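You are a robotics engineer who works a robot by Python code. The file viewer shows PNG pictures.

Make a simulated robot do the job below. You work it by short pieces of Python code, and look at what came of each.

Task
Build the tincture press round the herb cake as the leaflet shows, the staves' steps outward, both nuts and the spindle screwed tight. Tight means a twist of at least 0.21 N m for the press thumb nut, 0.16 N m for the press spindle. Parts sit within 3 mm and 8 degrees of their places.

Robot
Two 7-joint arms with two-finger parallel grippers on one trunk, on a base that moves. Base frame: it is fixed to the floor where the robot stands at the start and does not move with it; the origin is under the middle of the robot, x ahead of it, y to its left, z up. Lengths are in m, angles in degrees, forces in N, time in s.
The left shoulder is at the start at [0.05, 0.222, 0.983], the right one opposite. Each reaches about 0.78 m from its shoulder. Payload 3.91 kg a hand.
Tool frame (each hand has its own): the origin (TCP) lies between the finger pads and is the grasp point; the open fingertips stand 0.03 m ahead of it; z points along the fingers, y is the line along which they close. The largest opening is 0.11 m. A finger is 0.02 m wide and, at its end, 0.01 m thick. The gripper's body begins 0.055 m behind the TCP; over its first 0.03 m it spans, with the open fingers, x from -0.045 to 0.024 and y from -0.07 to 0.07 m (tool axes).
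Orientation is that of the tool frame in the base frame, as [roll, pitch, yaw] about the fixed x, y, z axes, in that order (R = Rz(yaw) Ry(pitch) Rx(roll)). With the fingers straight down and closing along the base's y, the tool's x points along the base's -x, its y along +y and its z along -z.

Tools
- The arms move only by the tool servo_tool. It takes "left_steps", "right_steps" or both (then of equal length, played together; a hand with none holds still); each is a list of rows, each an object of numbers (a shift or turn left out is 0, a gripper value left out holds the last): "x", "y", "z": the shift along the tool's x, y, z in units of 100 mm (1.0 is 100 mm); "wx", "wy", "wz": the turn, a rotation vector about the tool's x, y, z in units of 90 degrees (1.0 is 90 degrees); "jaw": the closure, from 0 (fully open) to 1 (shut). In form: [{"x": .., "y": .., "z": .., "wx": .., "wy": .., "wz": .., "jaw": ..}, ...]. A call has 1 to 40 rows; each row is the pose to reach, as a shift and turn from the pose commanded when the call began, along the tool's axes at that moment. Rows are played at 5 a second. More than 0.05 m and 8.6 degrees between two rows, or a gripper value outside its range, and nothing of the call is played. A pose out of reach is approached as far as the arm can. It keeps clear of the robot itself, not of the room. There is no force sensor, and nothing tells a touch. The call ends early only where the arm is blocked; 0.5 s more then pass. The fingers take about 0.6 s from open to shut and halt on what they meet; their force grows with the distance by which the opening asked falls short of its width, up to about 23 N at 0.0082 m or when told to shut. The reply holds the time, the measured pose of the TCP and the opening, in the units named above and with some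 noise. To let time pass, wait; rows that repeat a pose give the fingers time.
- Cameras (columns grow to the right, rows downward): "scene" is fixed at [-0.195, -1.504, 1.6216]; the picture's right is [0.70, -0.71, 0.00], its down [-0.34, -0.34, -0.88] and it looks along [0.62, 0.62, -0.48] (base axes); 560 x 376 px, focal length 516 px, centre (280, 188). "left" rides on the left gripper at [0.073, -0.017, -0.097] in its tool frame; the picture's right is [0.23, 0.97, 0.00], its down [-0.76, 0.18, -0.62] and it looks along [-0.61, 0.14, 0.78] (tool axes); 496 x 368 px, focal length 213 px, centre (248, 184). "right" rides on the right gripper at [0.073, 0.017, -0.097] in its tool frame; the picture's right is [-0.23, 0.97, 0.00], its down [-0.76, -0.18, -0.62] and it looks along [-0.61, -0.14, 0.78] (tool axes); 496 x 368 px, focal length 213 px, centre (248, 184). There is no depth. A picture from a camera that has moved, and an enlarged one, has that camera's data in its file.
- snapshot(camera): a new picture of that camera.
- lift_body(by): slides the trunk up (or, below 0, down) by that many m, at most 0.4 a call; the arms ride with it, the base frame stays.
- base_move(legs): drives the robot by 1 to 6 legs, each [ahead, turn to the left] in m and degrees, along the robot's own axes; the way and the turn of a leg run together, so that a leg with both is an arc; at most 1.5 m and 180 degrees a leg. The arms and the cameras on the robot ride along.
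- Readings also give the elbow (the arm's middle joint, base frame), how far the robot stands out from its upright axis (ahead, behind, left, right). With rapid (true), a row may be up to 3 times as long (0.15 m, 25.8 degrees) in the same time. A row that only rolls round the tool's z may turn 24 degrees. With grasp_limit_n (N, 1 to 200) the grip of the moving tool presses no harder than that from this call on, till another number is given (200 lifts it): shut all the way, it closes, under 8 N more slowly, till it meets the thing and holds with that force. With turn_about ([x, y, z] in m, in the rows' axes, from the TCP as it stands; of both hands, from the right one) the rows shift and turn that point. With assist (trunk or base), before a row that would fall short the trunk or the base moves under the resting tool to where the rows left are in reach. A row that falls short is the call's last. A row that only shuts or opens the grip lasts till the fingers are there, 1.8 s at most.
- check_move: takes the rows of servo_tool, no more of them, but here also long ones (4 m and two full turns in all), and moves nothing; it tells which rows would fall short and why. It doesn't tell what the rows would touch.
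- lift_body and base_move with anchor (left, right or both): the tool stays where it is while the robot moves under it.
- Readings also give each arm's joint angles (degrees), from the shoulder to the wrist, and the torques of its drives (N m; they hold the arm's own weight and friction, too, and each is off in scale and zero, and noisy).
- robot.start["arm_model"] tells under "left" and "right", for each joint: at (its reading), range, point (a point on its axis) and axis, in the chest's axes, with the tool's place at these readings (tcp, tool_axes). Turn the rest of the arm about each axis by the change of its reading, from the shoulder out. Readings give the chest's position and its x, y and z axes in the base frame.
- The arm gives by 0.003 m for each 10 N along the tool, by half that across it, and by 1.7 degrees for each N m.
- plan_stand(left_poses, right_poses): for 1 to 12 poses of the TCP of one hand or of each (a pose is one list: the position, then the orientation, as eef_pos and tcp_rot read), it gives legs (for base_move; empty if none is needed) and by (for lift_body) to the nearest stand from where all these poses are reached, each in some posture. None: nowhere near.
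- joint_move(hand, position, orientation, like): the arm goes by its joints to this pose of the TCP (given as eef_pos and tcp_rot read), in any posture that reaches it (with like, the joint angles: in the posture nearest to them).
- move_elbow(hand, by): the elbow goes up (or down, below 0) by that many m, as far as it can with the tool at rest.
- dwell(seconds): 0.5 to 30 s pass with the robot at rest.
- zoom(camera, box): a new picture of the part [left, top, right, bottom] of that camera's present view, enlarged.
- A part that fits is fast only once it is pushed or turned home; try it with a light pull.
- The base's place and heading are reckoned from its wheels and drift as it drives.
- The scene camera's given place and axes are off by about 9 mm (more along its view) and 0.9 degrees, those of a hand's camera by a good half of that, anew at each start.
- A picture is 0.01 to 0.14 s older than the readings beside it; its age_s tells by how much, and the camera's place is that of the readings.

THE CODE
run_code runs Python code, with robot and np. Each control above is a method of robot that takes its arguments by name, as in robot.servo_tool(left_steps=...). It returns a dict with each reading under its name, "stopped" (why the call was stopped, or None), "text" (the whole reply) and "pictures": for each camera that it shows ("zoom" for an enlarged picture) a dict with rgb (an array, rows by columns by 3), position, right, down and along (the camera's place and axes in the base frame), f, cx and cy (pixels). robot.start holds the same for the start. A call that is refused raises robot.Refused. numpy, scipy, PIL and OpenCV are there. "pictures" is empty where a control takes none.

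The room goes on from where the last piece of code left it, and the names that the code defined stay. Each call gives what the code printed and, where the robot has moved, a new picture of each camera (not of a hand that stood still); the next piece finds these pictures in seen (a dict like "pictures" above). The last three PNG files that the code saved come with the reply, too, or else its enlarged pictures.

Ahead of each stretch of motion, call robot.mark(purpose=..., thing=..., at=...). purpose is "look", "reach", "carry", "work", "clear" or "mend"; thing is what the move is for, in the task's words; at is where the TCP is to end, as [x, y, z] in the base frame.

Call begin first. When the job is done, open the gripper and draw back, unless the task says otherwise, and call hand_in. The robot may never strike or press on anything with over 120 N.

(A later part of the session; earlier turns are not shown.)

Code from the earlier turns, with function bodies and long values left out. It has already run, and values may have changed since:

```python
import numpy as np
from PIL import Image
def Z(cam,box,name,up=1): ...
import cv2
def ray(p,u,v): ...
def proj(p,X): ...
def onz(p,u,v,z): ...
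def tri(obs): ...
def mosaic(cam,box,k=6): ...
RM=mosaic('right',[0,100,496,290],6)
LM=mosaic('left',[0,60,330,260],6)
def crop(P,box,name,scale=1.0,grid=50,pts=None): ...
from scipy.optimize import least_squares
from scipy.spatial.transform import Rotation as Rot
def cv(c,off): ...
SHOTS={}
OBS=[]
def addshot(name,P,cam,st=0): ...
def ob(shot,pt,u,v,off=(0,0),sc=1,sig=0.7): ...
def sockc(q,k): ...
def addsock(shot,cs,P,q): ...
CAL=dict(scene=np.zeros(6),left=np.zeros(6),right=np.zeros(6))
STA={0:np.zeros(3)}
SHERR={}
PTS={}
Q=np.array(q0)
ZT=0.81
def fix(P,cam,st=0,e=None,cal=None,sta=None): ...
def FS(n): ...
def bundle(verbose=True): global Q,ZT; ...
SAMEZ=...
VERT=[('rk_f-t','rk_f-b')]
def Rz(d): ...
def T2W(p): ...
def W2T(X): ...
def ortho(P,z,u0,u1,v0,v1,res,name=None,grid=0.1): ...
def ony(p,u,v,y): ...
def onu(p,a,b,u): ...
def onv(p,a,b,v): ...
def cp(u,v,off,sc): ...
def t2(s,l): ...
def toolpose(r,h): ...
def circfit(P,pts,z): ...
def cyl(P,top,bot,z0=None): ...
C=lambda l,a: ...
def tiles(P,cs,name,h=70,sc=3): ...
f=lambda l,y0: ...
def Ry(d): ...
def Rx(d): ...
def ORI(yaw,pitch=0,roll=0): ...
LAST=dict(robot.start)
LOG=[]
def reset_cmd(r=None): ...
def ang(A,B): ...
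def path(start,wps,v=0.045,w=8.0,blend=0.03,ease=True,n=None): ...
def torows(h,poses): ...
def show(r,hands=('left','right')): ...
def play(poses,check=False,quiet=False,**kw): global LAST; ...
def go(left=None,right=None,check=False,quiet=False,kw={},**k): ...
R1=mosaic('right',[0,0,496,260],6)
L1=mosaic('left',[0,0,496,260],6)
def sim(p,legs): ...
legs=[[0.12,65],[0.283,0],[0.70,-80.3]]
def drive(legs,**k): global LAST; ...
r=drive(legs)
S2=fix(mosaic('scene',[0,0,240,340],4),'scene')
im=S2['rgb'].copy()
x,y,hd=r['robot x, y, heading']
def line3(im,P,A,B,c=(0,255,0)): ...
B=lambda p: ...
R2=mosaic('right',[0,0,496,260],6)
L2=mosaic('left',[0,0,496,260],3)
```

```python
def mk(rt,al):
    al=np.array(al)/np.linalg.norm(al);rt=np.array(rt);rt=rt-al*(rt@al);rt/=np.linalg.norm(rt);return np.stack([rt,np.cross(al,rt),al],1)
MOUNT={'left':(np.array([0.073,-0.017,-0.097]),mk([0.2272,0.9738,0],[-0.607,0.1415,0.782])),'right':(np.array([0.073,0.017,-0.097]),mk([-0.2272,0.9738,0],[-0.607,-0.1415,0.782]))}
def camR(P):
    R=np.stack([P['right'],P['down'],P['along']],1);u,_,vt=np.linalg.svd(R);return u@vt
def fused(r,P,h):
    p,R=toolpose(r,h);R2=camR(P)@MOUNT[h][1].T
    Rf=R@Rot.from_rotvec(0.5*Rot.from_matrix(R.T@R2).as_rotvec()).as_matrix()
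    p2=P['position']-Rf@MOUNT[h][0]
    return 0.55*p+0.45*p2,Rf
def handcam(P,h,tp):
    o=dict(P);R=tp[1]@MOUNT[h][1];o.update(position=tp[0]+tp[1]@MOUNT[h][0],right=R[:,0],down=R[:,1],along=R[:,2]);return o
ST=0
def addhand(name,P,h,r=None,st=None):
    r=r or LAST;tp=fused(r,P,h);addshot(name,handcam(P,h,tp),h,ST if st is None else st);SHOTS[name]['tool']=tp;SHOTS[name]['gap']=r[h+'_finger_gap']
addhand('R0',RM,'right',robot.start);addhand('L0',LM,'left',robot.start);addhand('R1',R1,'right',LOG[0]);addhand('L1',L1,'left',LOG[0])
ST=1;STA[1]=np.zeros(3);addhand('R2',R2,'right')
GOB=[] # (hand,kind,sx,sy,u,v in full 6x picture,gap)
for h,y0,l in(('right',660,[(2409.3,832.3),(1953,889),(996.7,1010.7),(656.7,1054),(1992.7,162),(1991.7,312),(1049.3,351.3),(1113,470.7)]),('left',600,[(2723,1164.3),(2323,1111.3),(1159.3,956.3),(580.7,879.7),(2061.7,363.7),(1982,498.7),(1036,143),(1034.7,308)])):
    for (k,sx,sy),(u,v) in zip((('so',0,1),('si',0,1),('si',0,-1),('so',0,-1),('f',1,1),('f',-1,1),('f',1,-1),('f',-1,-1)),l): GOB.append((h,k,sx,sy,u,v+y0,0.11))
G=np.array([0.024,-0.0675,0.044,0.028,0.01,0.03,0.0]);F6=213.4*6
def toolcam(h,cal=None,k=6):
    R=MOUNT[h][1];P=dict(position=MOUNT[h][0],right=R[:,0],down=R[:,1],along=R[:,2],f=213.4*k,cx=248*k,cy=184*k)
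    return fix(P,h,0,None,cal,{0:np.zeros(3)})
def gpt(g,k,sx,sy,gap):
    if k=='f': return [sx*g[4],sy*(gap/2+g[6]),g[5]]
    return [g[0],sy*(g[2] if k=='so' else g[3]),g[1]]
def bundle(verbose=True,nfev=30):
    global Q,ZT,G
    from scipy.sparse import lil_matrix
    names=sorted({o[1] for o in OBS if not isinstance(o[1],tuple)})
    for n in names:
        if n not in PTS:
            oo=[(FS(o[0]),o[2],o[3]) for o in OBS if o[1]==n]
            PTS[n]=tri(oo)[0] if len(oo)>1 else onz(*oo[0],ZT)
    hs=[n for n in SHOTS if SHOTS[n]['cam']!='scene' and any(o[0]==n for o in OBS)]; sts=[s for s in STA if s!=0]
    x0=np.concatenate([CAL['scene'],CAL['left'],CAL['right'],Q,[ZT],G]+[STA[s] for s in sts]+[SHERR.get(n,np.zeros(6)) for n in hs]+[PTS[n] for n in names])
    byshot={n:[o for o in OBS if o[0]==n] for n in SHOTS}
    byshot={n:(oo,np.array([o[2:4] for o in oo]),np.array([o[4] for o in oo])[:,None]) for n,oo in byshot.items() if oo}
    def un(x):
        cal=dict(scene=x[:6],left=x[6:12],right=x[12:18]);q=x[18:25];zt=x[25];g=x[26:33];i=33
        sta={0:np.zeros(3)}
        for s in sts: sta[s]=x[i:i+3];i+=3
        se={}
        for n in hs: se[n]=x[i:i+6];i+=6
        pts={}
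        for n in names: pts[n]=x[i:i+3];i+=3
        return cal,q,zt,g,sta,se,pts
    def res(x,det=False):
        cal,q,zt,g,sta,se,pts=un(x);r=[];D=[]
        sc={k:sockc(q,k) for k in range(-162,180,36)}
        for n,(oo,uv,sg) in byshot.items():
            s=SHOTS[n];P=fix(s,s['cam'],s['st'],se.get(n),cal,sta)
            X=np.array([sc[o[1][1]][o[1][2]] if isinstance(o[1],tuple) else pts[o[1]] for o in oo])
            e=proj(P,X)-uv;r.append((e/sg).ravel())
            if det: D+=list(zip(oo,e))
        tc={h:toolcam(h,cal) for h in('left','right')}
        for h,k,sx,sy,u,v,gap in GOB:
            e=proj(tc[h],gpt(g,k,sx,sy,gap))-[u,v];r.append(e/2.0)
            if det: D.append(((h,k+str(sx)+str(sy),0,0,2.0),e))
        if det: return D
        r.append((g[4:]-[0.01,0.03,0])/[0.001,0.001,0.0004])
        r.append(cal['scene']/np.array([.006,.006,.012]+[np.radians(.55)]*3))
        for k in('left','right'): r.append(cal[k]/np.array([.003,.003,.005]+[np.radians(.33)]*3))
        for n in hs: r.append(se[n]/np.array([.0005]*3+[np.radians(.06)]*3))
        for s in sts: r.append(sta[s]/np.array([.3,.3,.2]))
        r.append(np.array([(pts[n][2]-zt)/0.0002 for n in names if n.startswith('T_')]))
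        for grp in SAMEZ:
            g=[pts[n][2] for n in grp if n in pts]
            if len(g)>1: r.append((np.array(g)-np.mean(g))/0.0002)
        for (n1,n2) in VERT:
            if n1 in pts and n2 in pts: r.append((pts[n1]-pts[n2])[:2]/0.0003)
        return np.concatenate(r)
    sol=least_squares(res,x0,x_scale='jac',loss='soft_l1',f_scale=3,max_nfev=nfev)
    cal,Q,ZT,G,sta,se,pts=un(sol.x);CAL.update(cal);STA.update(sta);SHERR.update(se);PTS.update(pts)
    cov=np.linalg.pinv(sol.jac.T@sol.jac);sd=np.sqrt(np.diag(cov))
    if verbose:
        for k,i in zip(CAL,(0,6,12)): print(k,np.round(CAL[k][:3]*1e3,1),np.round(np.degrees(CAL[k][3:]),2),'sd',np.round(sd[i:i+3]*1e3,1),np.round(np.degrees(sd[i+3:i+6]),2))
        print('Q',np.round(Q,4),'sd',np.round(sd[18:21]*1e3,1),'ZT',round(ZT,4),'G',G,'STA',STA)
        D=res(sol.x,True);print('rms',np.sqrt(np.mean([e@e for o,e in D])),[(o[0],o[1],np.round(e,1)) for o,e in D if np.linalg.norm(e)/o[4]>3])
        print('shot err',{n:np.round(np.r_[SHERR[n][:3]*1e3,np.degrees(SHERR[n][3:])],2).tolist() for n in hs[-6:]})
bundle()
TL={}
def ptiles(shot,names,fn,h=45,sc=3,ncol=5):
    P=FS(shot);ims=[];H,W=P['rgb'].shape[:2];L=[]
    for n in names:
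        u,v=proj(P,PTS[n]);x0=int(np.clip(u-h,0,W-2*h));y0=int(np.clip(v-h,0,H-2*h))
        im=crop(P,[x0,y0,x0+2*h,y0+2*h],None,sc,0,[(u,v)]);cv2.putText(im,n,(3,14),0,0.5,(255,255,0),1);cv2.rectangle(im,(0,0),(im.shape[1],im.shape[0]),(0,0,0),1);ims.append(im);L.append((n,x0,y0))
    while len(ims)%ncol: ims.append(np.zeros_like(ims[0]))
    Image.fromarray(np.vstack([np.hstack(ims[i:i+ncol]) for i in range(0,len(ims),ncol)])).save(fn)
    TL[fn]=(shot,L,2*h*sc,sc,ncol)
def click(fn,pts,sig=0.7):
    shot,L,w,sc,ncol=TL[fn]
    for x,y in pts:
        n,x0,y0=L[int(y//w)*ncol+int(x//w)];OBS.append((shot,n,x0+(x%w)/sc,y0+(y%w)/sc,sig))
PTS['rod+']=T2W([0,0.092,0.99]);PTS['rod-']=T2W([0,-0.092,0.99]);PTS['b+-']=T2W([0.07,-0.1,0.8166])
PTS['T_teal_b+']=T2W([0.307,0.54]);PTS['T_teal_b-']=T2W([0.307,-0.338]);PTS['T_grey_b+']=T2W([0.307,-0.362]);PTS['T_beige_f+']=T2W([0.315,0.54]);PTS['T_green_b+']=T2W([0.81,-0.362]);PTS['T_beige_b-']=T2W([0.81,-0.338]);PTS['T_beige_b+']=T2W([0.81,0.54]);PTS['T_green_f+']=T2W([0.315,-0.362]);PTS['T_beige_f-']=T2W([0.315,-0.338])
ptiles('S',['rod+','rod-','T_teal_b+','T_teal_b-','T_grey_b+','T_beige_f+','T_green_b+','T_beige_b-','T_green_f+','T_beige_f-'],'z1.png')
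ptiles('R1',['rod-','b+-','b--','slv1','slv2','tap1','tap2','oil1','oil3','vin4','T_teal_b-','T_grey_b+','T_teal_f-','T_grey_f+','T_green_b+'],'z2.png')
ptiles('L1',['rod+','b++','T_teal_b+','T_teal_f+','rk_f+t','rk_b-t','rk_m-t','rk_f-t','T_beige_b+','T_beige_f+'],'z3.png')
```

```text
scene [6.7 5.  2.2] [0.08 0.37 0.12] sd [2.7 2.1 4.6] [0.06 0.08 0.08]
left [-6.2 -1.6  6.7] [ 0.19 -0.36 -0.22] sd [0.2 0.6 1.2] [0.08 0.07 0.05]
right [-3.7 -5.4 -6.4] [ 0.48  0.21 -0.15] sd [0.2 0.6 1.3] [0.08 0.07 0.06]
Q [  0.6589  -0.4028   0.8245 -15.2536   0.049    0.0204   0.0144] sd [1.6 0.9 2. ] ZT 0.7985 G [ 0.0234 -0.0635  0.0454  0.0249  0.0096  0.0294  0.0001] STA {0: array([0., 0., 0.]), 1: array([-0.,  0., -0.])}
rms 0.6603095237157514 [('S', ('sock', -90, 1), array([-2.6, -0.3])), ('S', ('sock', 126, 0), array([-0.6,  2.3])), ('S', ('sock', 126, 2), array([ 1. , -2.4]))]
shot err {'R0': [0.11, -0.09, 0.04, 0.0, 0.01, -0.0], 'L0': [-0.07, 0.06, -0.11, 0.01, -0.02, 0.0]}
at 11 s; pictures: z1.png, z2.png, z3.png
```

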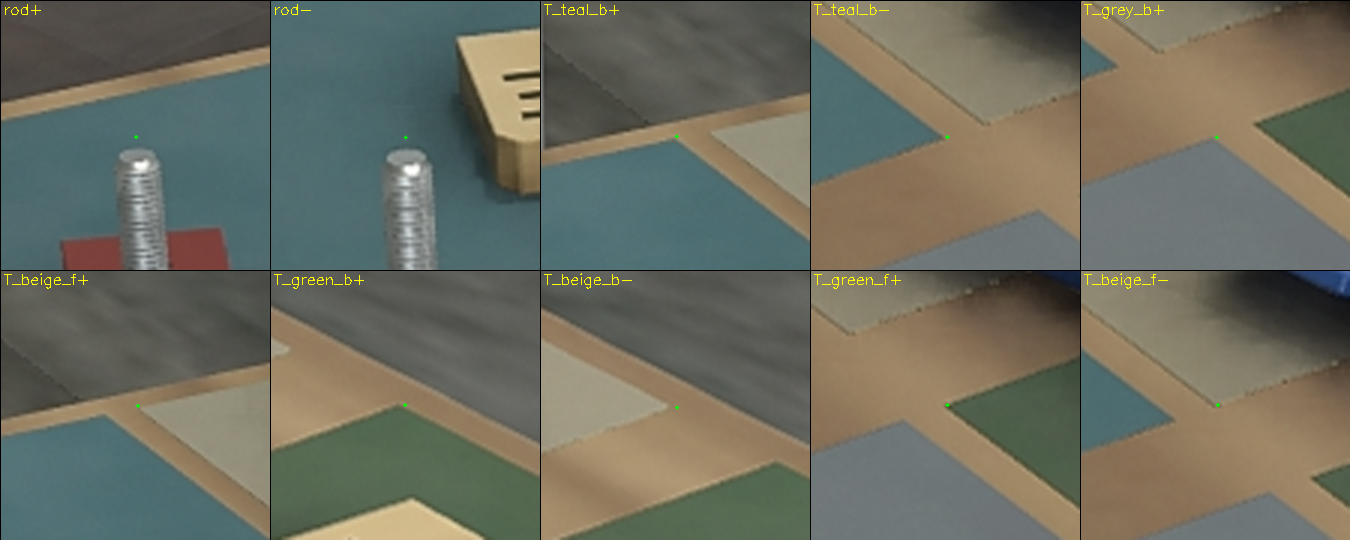

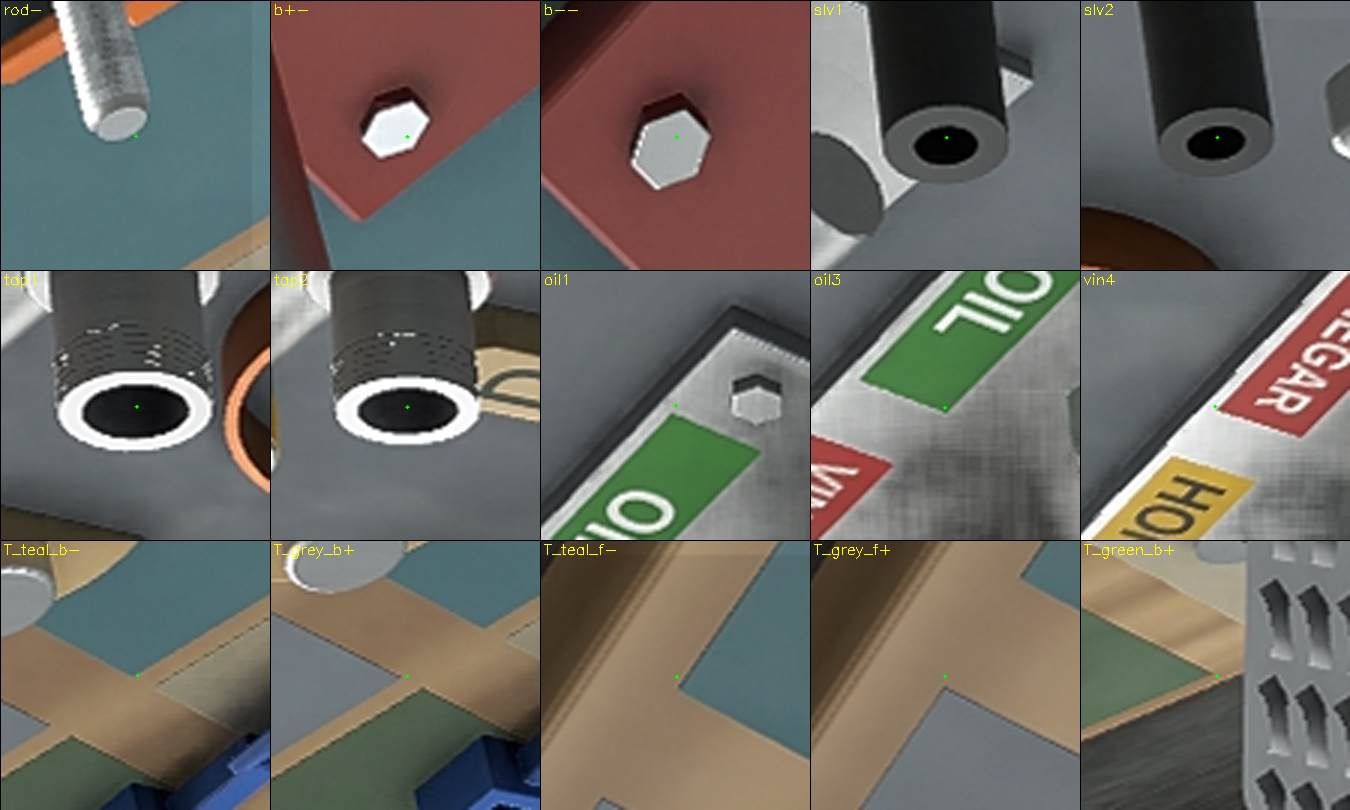

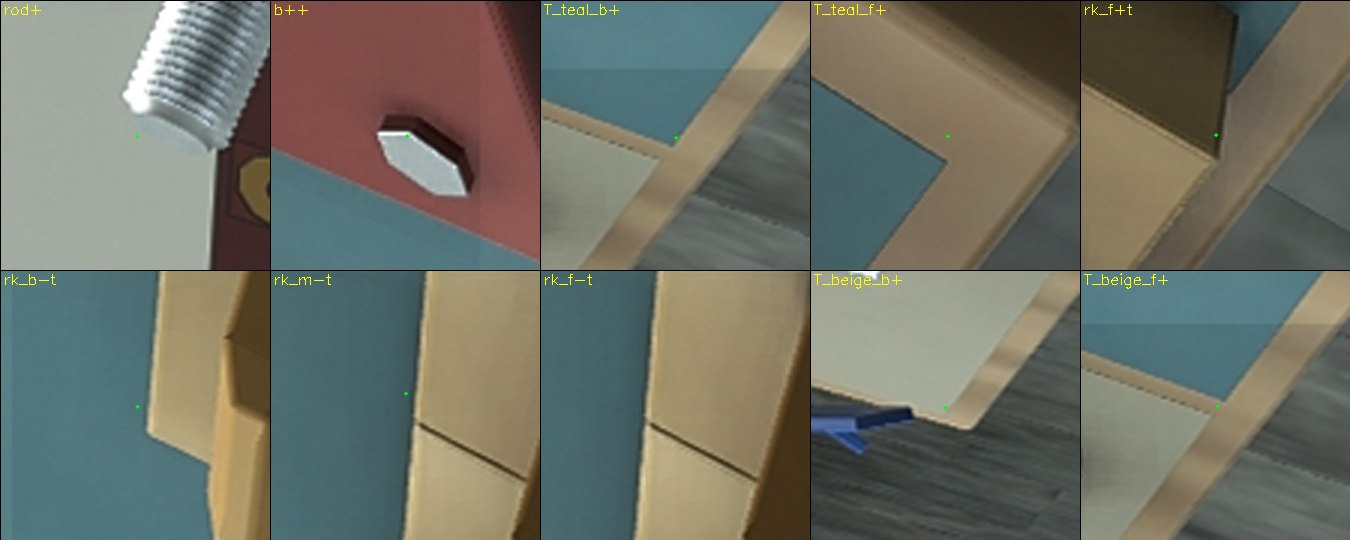

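```python
click('z1.png',[(138,157),(406,157),(676,139),(946,138),(1217,138),(141,408),(401,404),(669,407),(947,405),(1216,407)])
click('z2.png',[(121,123),(395,129),(670,149),(946,145),(1216,143),(135,411),(407,410),(672,413),(946,413),(1217,410),(136,677),(401,678),(679,688),(946,687),(1213,676)])
click('z3.png',[(174,133),(422,163),(674,147),(948,161),(1216,160),(147,432),(414,421),(946,412),(1212,414)])
for n,(x,y) in {'b+-':(1403,345),'b--':(1623,368),'b++':(1433,496),'b-+':(1719,544),'rod+':(1600,263),'slv1':(1613,130),'T_beige_b+':(150,709)}.items():
    OBS.append(('R2',n,2500-x/0.75,1300-y/0.75,3.0))
bundle()
OBS[:]=[o for o in OBS if o[0]!='R2']
PTS['nutA']=T2W([0.363,0.501,0.817]);PTS['nutB']=T2W([0.385,0.39,0.817]);PTS['xb_c']=T2W([0.085,0.335,0.82])
ptiles('R2',['b+-','b--','b++','b-+','rod+','rod-','slv1','slv2','T_beige_b+','T_teal_f-','T_grey_f+','T_teal_b-','nutA','nutB','T_beige_b-'],'z1.png')
```

```text
scene [7.3 3.9 1.4] [0.08 0.34 0.14] sd [2.  1.4 3.7] [0.03 0.06 0.04]
left [-6.3 -0.8  4.9] [ 0.23 -0.36 -0.22] sd [0.2 0.5 0.7] [0.05 0.06 0.04]
right [-3.7 -4.7 -8.3] [ 0.47  0.21 -0.14] sd [0.1 0.5 0.7] [0.05 0.06 0.05]
Q [  0.6587  -0.4029   0.8261 -15.2429   0.049    0.0204   0.0144] sd [1.2 0.8 1.4] ZT 0.8001 G [ 0.0236 -0.0652  0.0457  0.0251  0.0097  0.0284  0.0005] STA {0: array([0., 0., 0.]), 1: array([ 0.0167, -0.0142,  0.0041])}
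rms 0.6399982236101396 [('S', ('sock', -90, 1), array([-2.5, -0.3])), ('S', ('sock', 126, 0), array([-0.6,  2.3])), ('S', ('sock', 126, 2), array([ 1. , -2.4]))]
shot err {'R0': [-0.1, -0.04, 0.29, 0.01, 0.01, -0.01], 'L0': [0.02, 0.15, -0.04, -0.01, 0.0, -0.0], 'R1': [0.17, 0.06, -0.31, -0.02, 0.0, 0.02], 'L1': [-0.12, -0.16, -0.23, 0.05, -0.03, -0.0], 'R2': [0.01, 0.07, -0.02, -0.01, -0.0, -0.01]}
at 11 s; pictures: z1.png
```

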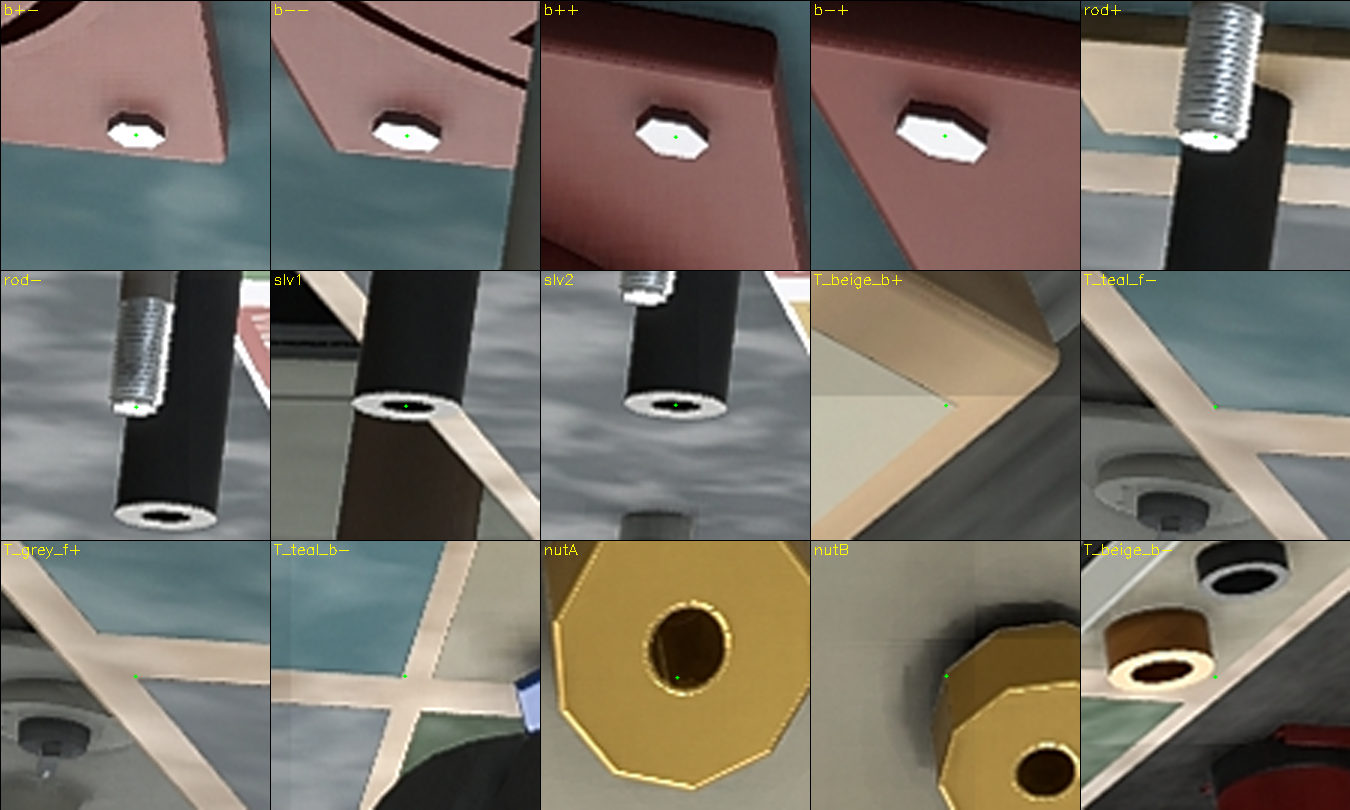

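```python
click('z1.png',[(136,135),(407,136),(672,139),(941,139),(1211,140),(134,408),(407,406),(676,405),(955,405),(1216,407),(136,677),(405,677),(688,647),(1045,772)])
OBS.append(('S','nutA',236*6+(281-30)/16*6+0,0,1)); OBS.pop()
def O2W(p,st=None):
    s=STA[ST if st is None else st];return Rot.from_rotvec([0,0,s[2]]).as_matrix()@np.array(p,float)+[s[0],s[1],0]
def W2O(p,st=None):
    s=STA[ST if st is None else st];return Rot.from_rotvec([0,0,-s[2]]).as_matrix()@(np.array(p,float)-[s[0],s[1],0])
def T2O(p): return W2O(T2W(p))
def O2T(p): return W2T(O2W(p))
def yawoff(): return Q[3]-np.degrees(STA[ST][2])   # table yaw in the odometry frame
def basepose(r=None):
    r=r or LAST;c=r['chest position'];ax=r['chest axes'][0];p=O2T([c[0],c[1],0]);return (p[0],p[1],np.degrees(np.arctan2(ax[1],ax[0]))-yawoff())
bp=basepose();print(bp)
legs=[[0.87,-bp[2]],[0.785,-90],[0.42,0]]
print(sim(bp,legs))
robot.mark(purpose='reach',thing='strainer disc',at=T2O([0.9,-0.3,1.25]).tolist())
r=drive(legs);print(r['text'][-120:]);print(basepose())
```

```text
(np.float64(-0.1222061716349104), np.float64(0.9948824587961133), np.float64(-1.4712629523894556))
[(np.float64(0.748), np.float64(0.984), np.float64(0.0)), (np.float64(1.247), np.float64(0.484), np.float64(-90.0)), (np.float64(1.247), np.float64(0.064), np.float64(-90.0))]
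left pos [ 1.7576 -1.0344  1.2002] err mm [0. 0. 0.] rot err [0. 0. 0.] gap 0.11 
   q [150.4, 29.2, -90.1, 92.2, -71.3, 98.7, -115.5] tq [7.72, -0.03, 3.32, -3.22, -0.52, -0.32, 0.05] elb [2.0607, -0.9295, 1.2185]
right pos [ 1.3471 -0.8739  1.2483] err mm [0. 0. 0.] rot err [0. 0. 0.] gap 0.1103 
   q [-5.0, 146.8, 46.3, 75.7, -68.8, 111.5, -114.9] tq [7.78, 4.34, 2.12, -3.46, -0.29, -0.24, 0.03] elb [1.4057, -0.6027, 1.2392]
t 21.5 stopped None base [1.7875, -0.6429, -109.1] chest [1.7862, -0.6435, 0.9838] out [0.427, 0.293, 0.409, 0.447]
0.6435, 0.9838]
chest axes: [[-0.3244, -0.9459, 0.0004], [0.9459, -0.3244, 0.0], [0.0001, 0.0003, 1.0]]
cut short: leg 2
(np.float64(1.1715411588706628), np.float64(0.06270092346637797), np.float64(-93.45356978118726))
at 22 s; pictures: scene, right, left
```

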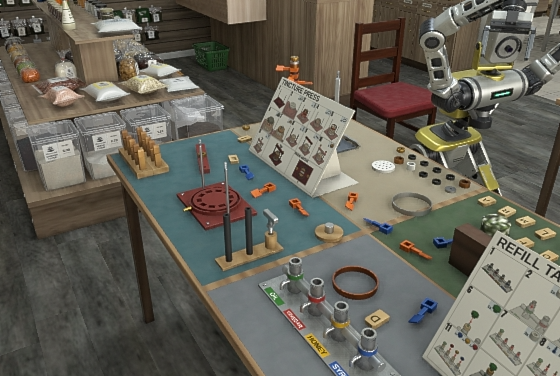

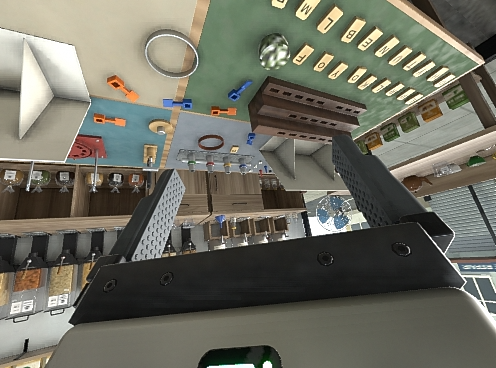

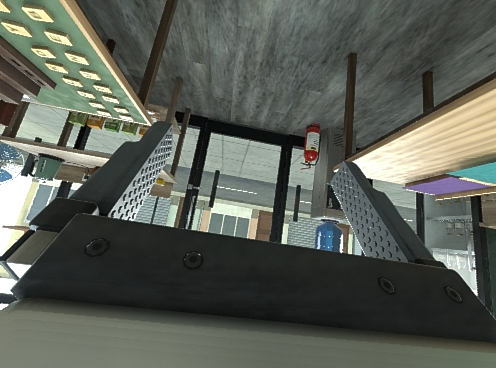

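```python
def newstation():
    global ST
    n=max(STA)+1;STA[n]=STA[ST].copy();ST=n
def locate(st=None):
    st=ST if st is None else st
    shots=[n for n in SHOTS if SHOTS[n]['st']==st and SHOTS[n]['cam']!='scene']
    oo=[o for o in OBS if o[0] in shots]
    def res(x):
        sta=dict(STA);sta[st]=x[:3];r=[]
        for i,n in enumerate(shots):
            e=x[3+6*i:9+6*i];s=SHOTS[n];P=fix(s,s['cam'],st,e,None,sta)
            for o in oo:
                if o[0]==n: r+=list((proj(P,sockc(Q,o[1][1])[o[1][2]] if isinstance(o[1],tuple) else PTS[o[1]])-o[2:4])/o[4])
            r+=list(e/np.array([.0005]*3+[np.radians(.06)]*3))
        return np.array(r)
    s=least_squares(res,np.r_[STA[st],np.zeros(6*len(shots))],x_scale=1e-3,loss='soft_l1',f_scale=3);STA[st]=s.x[:3]
    for i,n in enumerate(shots): SHERR[n]=s.x[3+6*i:9+6*i]
    print('STA',STA[st],'rms',np.sqrt(np.mean(s.fun**2)).round(2),'max',np.abs(s.fun).max().round(1),'base',np.round(basepose(),4))
def grab(name,h,box=(0,0,496,260),k=6):
    P=mosaic(h,list(box),k);addhand(name,P,h);return P
newstation();R3=grab('R3','right')
Image.fromarray(R3['rgb'][0:1100,300:2300][::-1,::-1]).resize((1500,825)).save('z1.png')
S2=fix(mosaic('scene',[380,0,560,230],5),'scene')
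im=S2['rgb'].copy();Image.fromarray(im).save('z2.png')
ptiles('R3',['T_teal_b-','T_grey_b+','T_green_f+','T_beige_f-','b+-','b--','T_teal_f-','T_grey_f+','slv1','tap2'],'z3.png',h=135,sc=1)
```

```text
at 22 s; pictures: z1.png, z2.png, z3.png
```

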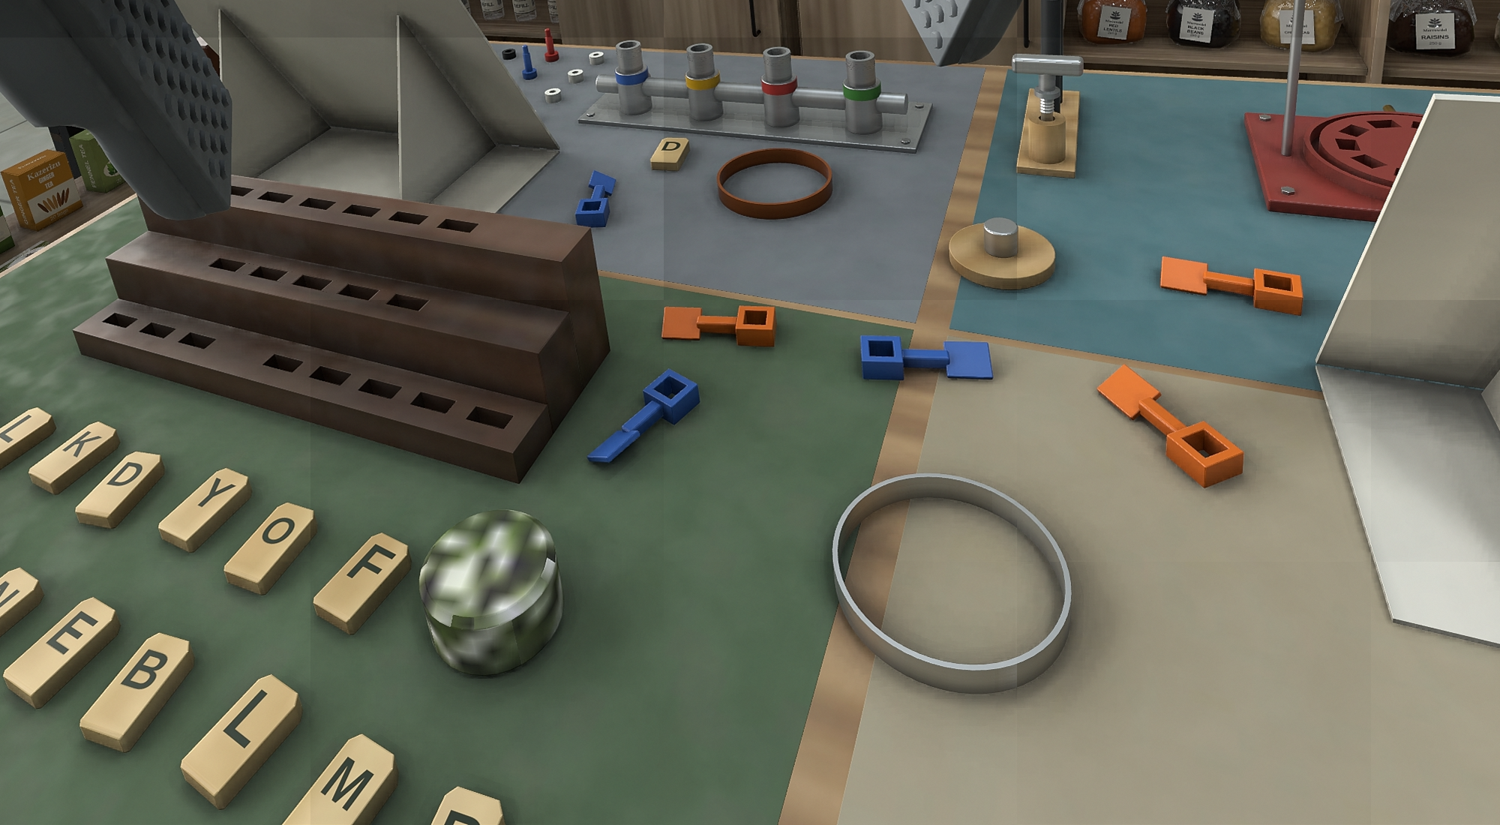

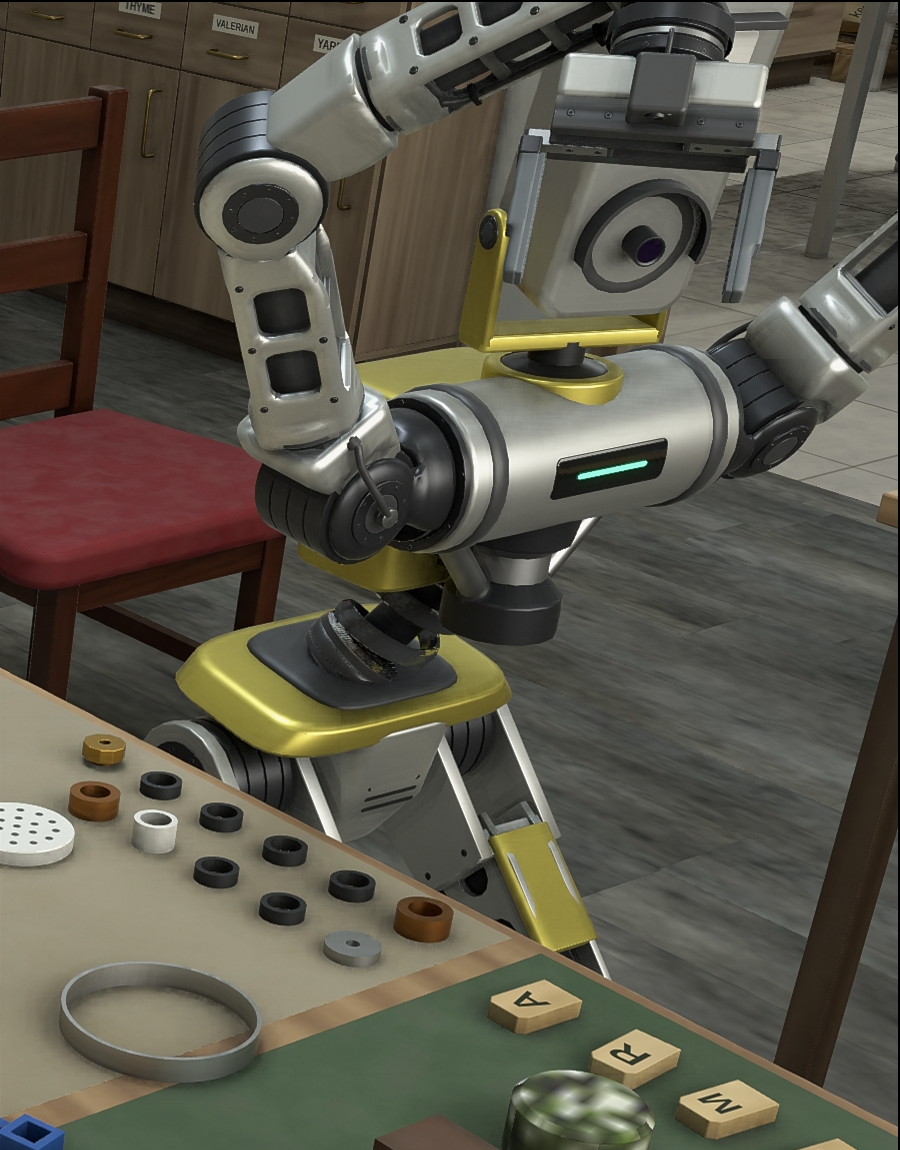

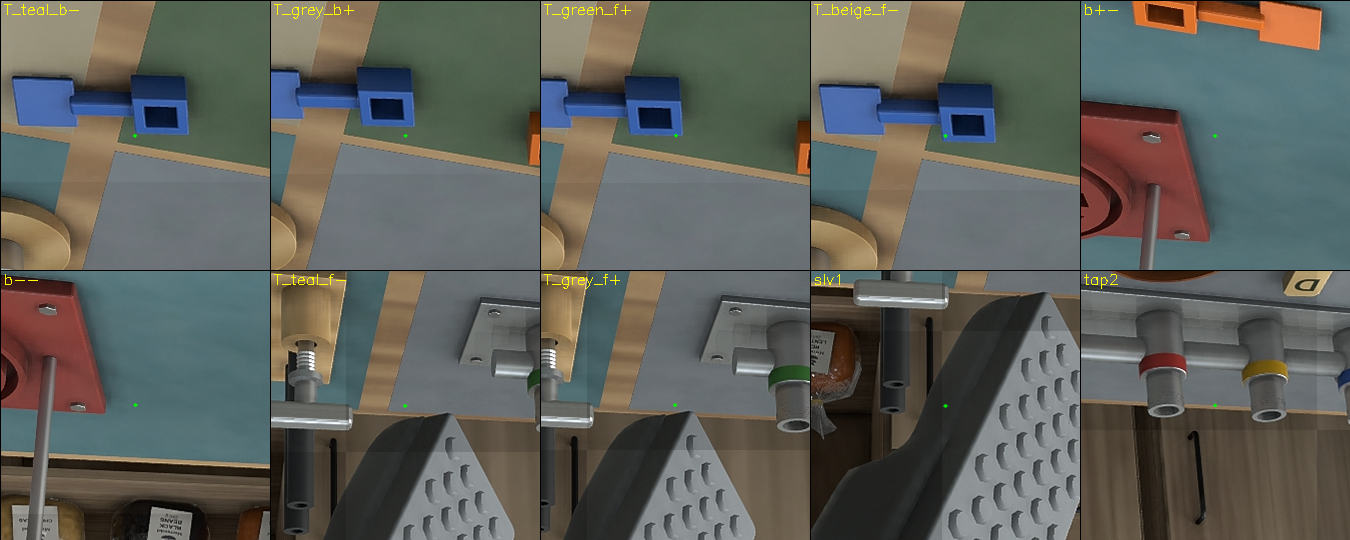

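```python
click('z3.png',[(69,142),(341,143),(615,143),(881,143),(1152,138),(78,408),(357,412),(629,409),(892,410),(1166,412)],1.0)
locate()
P=FS('R3');f=lambda l:[(2300-x/0.75,1100-y/0.75) for x,y in l]
print('hoop',cyl(P,f([(832,550),(930,473),(1071,590),(975,670),(880,636),(1020,505)]),f([(975,692),(900,670),(1040,666)])))
crop(P,[1500,150,1800,470],'z1.png',4,20)
AM=robot.start['arm_model']
def FK(h,q):
    m=AM[h];R=np.eye(3);t=np.zeros(3);pts=[];axs=[]
    for a,p,q0,qi in zip(m['axis'],m['point'],m['at'],q):
        a=np.array(a)/np.linalg.norm(a);p=np.array(p);pts.append(R@p+t);axs.append(R@a)
        Ri=Rot.from_rotvec(a*np.radians(qi-q0)).as_matrix();t=t+R@(p-Ri@p);R=R@Ri
    return R@np.array(m['tcp'])+t,R@np.array(m['tool_axes']).T,np.array(pts),np.array(axs)
def IK(h,p,R,q0,margin=2,wq=0.0005):
    rg=np.array(AM[h]['range']);lo=rg[:,0]+margin;hi=rg[:,1]-margin;q0=np.clip(q0,lo+1e-3,hi-1e-3)
    def res(q):
        pp,RR,_,_=FK(h,q);return np.r_[(pp-p)*100,np.degrees(Rot.from_matrix(RR@R.T).as_rotvec())*0.3,(q-q0)*wq]
    s=least_squares(res,q0,bounds=(lo,hi),max_nfev=60);return s.x,np.linalg.norm(s.fun[:3])*10,np.linalg.norm(s.fun[3:6])/0.3
for r_ in [robot.start]+LOG:
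    for h in('left','right'):
        c=np.array(r_['chest position']);A=np.array(r_['chest axes']).T;p,R,_,_=FK(h,r_[h+'_joint angles']);p2,R2_=toolpose(r_,h)
        print(h,np.round((A@p+c-p2)*1e3,1),round(ang(A@R,R2_),2),end=' | ')
    print()
```

```text
STA [ 0.0151 -0.0593  0.0153] rms 0.95 max 2.9 base [  1.1834   0.04   -92.8111]
hoop (array([ 0.5201, -0.3103,  0.0605,  0.014 ]), np.float64(0.0015039177260140688))
left [-0.8  0.8 -0.4] 0.12 | right [-0.8  0.1 -0.7] 0.08 | 
left [-1.7  0.3  0.4] 0.13 | right [-1.   1.2 -0.2] 0.09 | 
left [ 0.8 -0.6  0.6] 0.16 | right [ 0.3 -0.   1.8] 0.05 | 
left [1.3 0.1 1.1] 0.11 | right [ 0.4 -0.7  1.7] 0.11 |
at 22 s; pictures: z1.png
```

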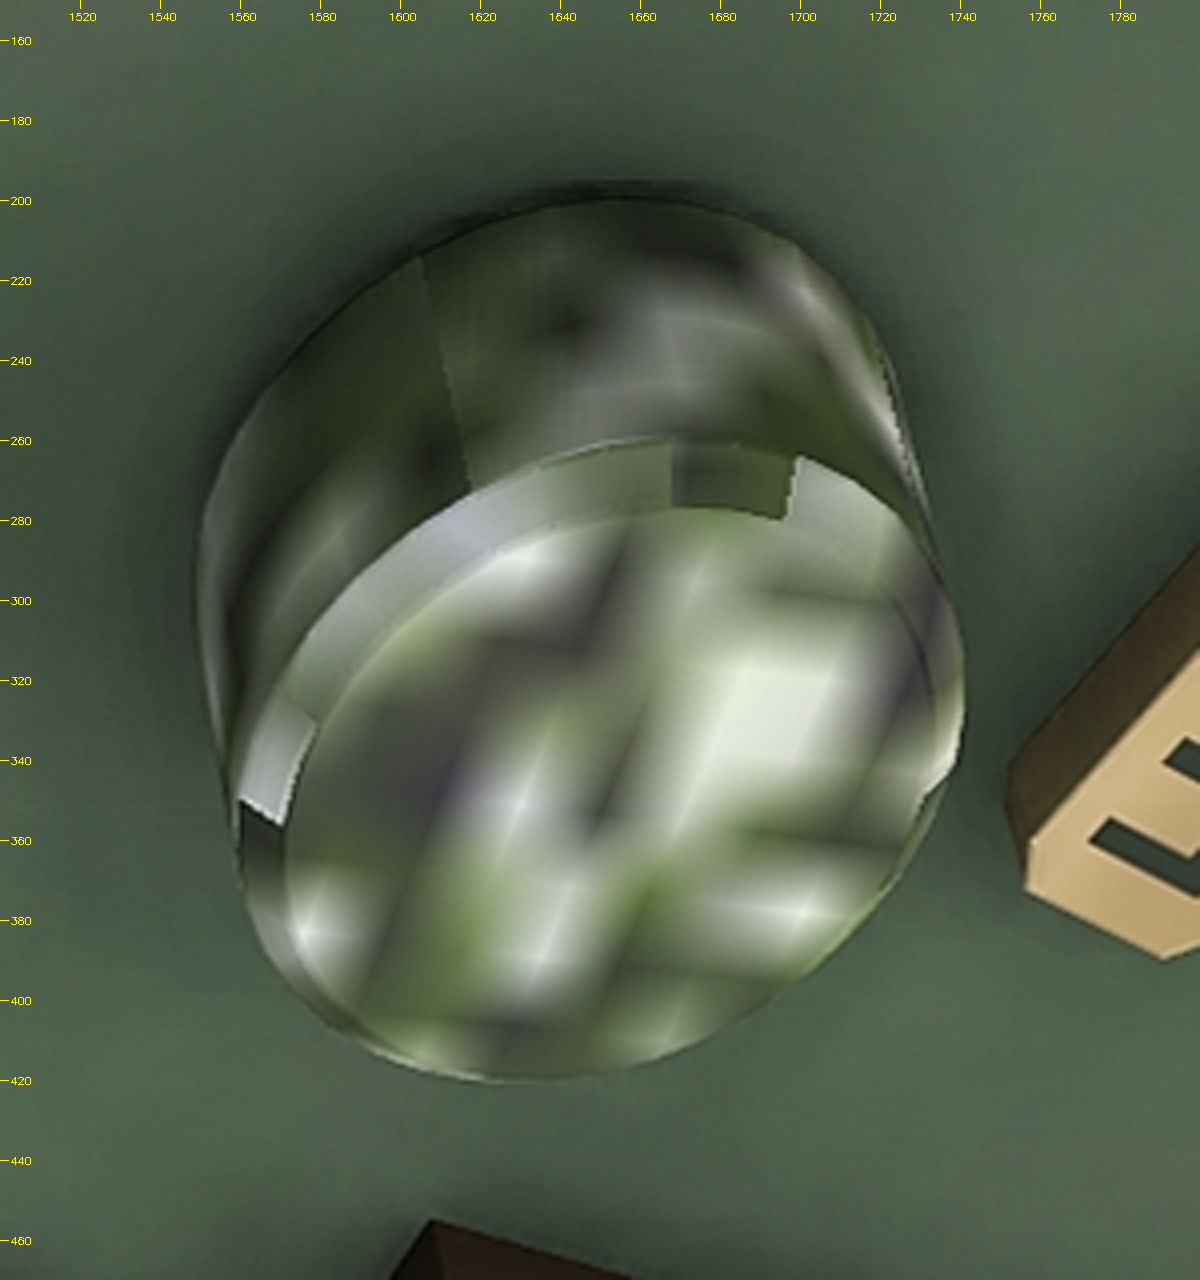

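```python
a=((1500,150),4)
top=C([(286,860),(400,640),(560,525),(700,507),(880,580),(935,730),(800,975),(520,1080)],a)
sh=C([(240,800),(320,620),(470,492),(660,436),(800,457),(945,590),(964,700)],a)
for z in (0.84,0.845,0.85): print(z,circfit(P,top,z),circfit(P,sh,z-0.004),'scene',circfit(FS('S'),C([(232,205),(310,174),(425,230),(370,262)],((2700,900),1.2)),z))
print('bottom',circfit(P,C([(203,520),(280,365),(420,255),(620,198),(790,243),(870,325)],a),ZT+0.004))
def toolT(p,yaw,pitch=0,roll=0):   # table-frame pose to odometry frame
    return T2O(p),ORI(yaw+yawoff(),pitch,roll)
def test(h,stand,zc,poses,q=None):
    q=np.array(LAST[h+'_joint angles'] if q is None else q);out=[]
    for (p,yaw,pitch) in poses:
        pc=Rz(-stand[2])@(np.array(p)-[stand[0],stand[1],zc]);q,e,ea=IK(h,pc,ORI(yaw-stand[2],pitch),q)
        el=FK(h,q)[2][3];print(h,p,yaw,pitch,'err',round(e,1),round(ea,1),np.round(q),'elbow',np.round(Rz(stand[2])@el+[stand[0],stand[1],zc],2))
    return q
stand=(0.99,-0.22,180)
test('left',stand,1.03,[((0.62,-0.54,0.95),180,25),((0.62,-0.54,0.85),180,25),((0.45,-0.4,0.92),180,25),((0.285,-0.245,0.85),170,30),((0.62,-0.06,0.92),135,0),((0.62,-0.06,0.835),135,0),((0.62,-0.06,0.835),180,0)])
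test('right',stand,1.03,[((0.6,-0.1,1.1),180,10),((0.58,-0.31,0.92),180,0),((0.58,-0.31,0.835),180,0),((0.52,-0.25,0.835),180,0),((0.58,-0.31,0.835),270,0)])
```

```text
0.84 (array([ 0.6244, -0.5371]), np.float64(0.033680591893091236), np.float64(0.0009892958267381582)) (array([ 0.6244, -0.5364]), np.float64(0.037719358461051566), np.float64(0.0001832568502209142)) scene (array([ 0.6214, -0.535 ]), np.float64(0.03414257553160333), np.float64(0.001686059560793235))
0.845 (array([ 0.6279, -0.5337]), np.float64(0.03330142318936827), np.float64(0.0009781585516798683)) (array([ 0.6279, -0.5331]), np.float64(0.03729851244425352), np.float64(0.00018121219946103106)) scene (array([ 0.614 , -0.5398]), np.float64(0.033923013937650286), np.float64(0.0016752169714683296))
0.85 (array([ 0.6314, -0.5304]), np.float64(0.032922254485632914), np.float64(0.0009670212766105385)) (array([ 0.6313, -0.5299]), np.float64(0.03687766642741691), np.float64(0.0001791675486745789)) scene (array([ 0.6066, -0.5447]), np.float64(0.03370345234367603), np.float64(0.0016643743821642479))
bottom (array([ 0.6241, -0.5365]), np.float64(0.03777236531043595), np.float64(0.0003127679350260759))
left (0.62, -0.54, 0.95) 180 25 err 0.0 0.0 [ 131.   85. -110.  132.  -92.   85. -133.] elbow [ 0.9  -0.74  1.05]
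left (0.62, -0.54, 0.85) 180 25 err 0.0 0.0 [ 119.   88. -121.  135. -110.   71. -129.] elbow [ 0.91 -0.74  1.04]
left (0.45, -0.4, 0.92) 180 25 err 0.0 0.0 [ 112.   40. -109.   97.  -95.   70. -122.] elbow [ 0.72 -0.62  1.12]
left (0.285, -0.245, 0.85) 170 30 err 1.6 0.5 [  89.  -14.  -95.    8.  -92.   58. -166.] elbow [ 0.66 -0.35  1.02]
left (0.62, -0.06, 0.92) 135 0 err 0.0 0.0 [ 105.  -15.  -92.   69.  -74.   90. -141.] elbow [ 0.67 -0.34  1.1 ]
left (0.62, -0.06, 0.835) 135 0 err 0.0 0.0 [  97.  -16.  -99.   72.  -80.   82. -139.] elbow [ 0.66 -0.34  1.06]
left (0.62, -0.06, 0.835) 180 0 err 0.0 0.0 [  99.  -16. -101.   72.  -77.   80.  -95.] elbow [ 0.66 -0.34  1.07]
right (0.6, -0.1, 1.1) 180 10 err 2.8 1.0 [ -50.  145.   90.   99.  -63.  101. -113.] elbow [0.74 0.16 1.19]
right (0.58, -0.31, 0.92) 180 0 err 103.8 30.2 [ -64.  145.   75.  118.  -73.   51. -101.] elbow [0.71 0.16 1.14]
right (0.58, -0.31, 0.835) 180 0 err 123.9 30.0 [-64. 145.  63. 121. -80.  40. -99.] elbow [0.71 0.16 1.13]
right (0.52, -0.25, 0.835) 180 0 err 99.2 25.9 [ -64.  145.   61.  113.  -77.   44. -109.] elbow [0.71 0.16 1.13]
right (0.58, -0.31, 0.835) 270 0 err 121.8 32.9 [ -64.  145.   63.  126.  -95.   39. -170.] elbow [0.71 0.16 1.13]
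at 22 s; pictures: none, as the robot has not moved
```

```python
rng=np.random.default_rng(0)
def sols(h,p,R,n=40):
    rg=np.array(AM[h]['range']);out=[]
    for i in range(n):
        q,e,ea=IK(h,np.array(p),R,rng.uniform(rg[:,0],rg[:,1]),wq=0.00005)
        if e<0.5 and ea<0.3: out.append(q)
    out.sort(key=lambda q:-np.min(np.minimum(q-rg[:,0],rg[:,1]-q)))
    for q in out[:10]: print(h,np.round(q),'margin',np.min(np.minimum(q-rg[:,0],rg[:,1]-q)).round(),'elbow',FK(h,q)[2][3].round(2))
sols('right',[0.42,-0.1,-0.15],ORI(0))
sols('left',[0.42,0.1,-0.15],ORI(0))
sols('right',[0.38,-0.25,0.05],ORI(0,15))
```

```text
right [ 118.   28. -118.  104.  112.  -72.   67.] margin 29.0 elbow [ 0.29 -0.35  0.12]
right [ 103.   32.  -98.  104.  -80.   86. -109.] margin 29.0 elbow [ 0.31 -0.36  0.06]
right [ 96.  33. -89. 104.  95. -93.  72.] margin 22.0 elbow [ 0.31 -0.37  0.03]
right [ 95.  33. -89. 104.  95. -93.  72.] margin 22.0 elbow [ 0.31 -0.37  0.02]
right [  93.   33.  -87.  104.  -86.   94. -108.] margin 21.0 elbow [ 0.31 -0.37  0.02]
right [ 126.   23. -128.  104.  -60.   64. -118.] margin 19.0 elbow [ 0.28 -0.33  0.16]
right [ 91.  32. -83. 104.  92. -97.  72.] margin 18.0 elbow [ 0.31 -0.37  0.01]
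right [  86.   32.  -78.  104.   89. -101.   72.] margin 14.0 elbow [ 0.31 -0.36 -0.01]
right [  80.   30.  -70.  104.  -95.  107. -108.] margin 8.0 elbow [ 0.31 -0.36 -0.04]
right [  73.   28.  -62.  104.   80. -113.   71.] margin 2.0 elbow [ 0.31 -0.34 -0.07]
left [ 110.   31. -108.  104.  -74.   80. -111.] margin 35.0 elbow [0.3  0.36 0.09]
left [ 109.   31. -106.  104.  105.  -81.   69.] margin 34.0 elbow [0.3  0.36 0.08]
left [ 117.   28. -116.  104.  111.  -73.   67.] margin 31.0 elbow [0.29 0.35 0.12]
left [ 104.   32.  -99.  104.  -79.   85. -110.] margin 30.0 elbow [0.31 0.36 0.06]
left [ 120.   27. -119.  104.  113.  -71.   66.] margin 28.0 elbow [0.29 0.34 0.13]
left [100.  33. -95. 104.  99. -88.  71.] margin 27.0 elbow [0.31 0.37 0.05]
left [ 123.   25. -124.  104.  -63.   67. -116.] margin 23.0 elbow [0.29 0.33 0.14]
left [  91.   33.  -84.  104.  -87.   96. -108.] margin 19.0 elbow [0.31 0.37 0.01]
left [  87.   32.  -78.  104.  -90.  100. -108.] margin 15.0 elbow [ 0.31  0.36 -0.01]
left [  86.   32.  -77.  104.  -91.  101. -108.] margin 14.0 elbow [ 0.31  0.36 -0.01]
right [ -26.  125.   59.  111.  -61.   92. -131.] margin 22.0 elbow [ 0.14 -0.45  0.16]
right [ -30.  124.   65.  111.  -63.   94. -130.] margin 21.0 elbow [ 0.15 -0.46  0.15]
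right [ 140.   58. -103.  111.  113.  -99.   53.] margin 16.0 elbow [ 0.17 -0.46  0.13]
right [-11. 133.  40. 111. 127. -81.  42.] margin 14.0 elbow [ 0.11 -0.43  0.21]
right [-11. 133.  39. 111. 128. -81.  42.] margin 14.0 elbow [ 0.11 -0.43  0.21]
right [ -10.  134.   37.  111.  -52.   80. -139.] margin 13.0 elbow [ 0.1  -0.43  0.21]
right [ -9. 135.  36. 111. 129. -80.  41.] margin 12.0 elbow [ 0.1  -0.42  0.21]
right [ 133.   58.  -94.  111.  111. -103.   54.] margin 12.0 elbow [ 0.18 -0.47  0.12]
right [ 131.   58.  -92.  111.  -69.  104. -125.] margin 11.0 elbow [ 0.18 -0.47  0.11]
right [ -8. 136.  35. 111. 130. -78.  40.] margin 11.0 elbow [ 0.1  -0.42  0.22]
at 22 s; pictures: none, as the robot has not moved
```

```python
bp=basepose()
legs=[[0.10,0],[0.255,-99]]
print(sim(bp,legs))
robot.mark(purpose='reach',thing='herb cake',at=T2O([0.62,-0.4,1.2]).tolist())
r=drive(legs);print(r['text'][-60:]);print(basepose())
newstation();R4=grab('R4','right');L4=grab('L4','left')
ptiles('L4',['T_teal_b-','T_grey_b+','T_green_f+','T_beige_f-','b+-','b--','T_teal_f-','T_grey_f+','slv1','tap2'],'z1.png',h=90,sc=1.5)
ptiles('R4',['T_teal_b+','T_beige_f+','T_teal_f+','rk_f+t','rk_b-t','nutA','nutB','rod+','rk_m-t','T_beige_b+'],'z2.png',h=90,sc=1.5)
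```

```text
[(np.float64(1.178), np.float64(-0.06), np.float64(-92.8)), (np.float64(1.001), np.float64(-0.197), np.float64(-191.8))]
left pos [ 1.1709 -0.6991  1.2   ] err mm [0. 0. 0.] rot err [0. 0. 0.] gap 0.11 
   q [150.3, 29.1, -90.1, 92.2, -71.4, 98.7, -115.5] tq [7.31, 0.03, 3.34, -3.59, -0.47, -0.33, 0.01] elb [1.2051, -1.0151, 1.2187]
right pos [ 1.4197 -0.3335  1.249 ] err mm [0. 0. 0.] rot err [0. 0. 0.] gap 0.1103 
   q [-4.9, 146.7, 46.2, 75.9, -68.8, 111.4, -114.9] tq [6.68, 5.23, 2.13, -3.74, -0.3, -0.2, 0.01] elb [1.6703, -0.4508, 1.2371]
t 27.0 stopped None base [1.5455, -0.8117, 147.9] chest [1.5462, -0.8133, 0.9838] out [0.427, 0.293, 0.409, 0.447]
-0.8482, -0.0002], [-0.0001, -0.0001, 1.0]]
cut short: leg 2
(np.float64(0.9999632192907735), np.float64(-0.18977741435721185), np.float64(164.13859092387278))
at 27 s; pictures: scene, right, left, z1.png, z2.png
```

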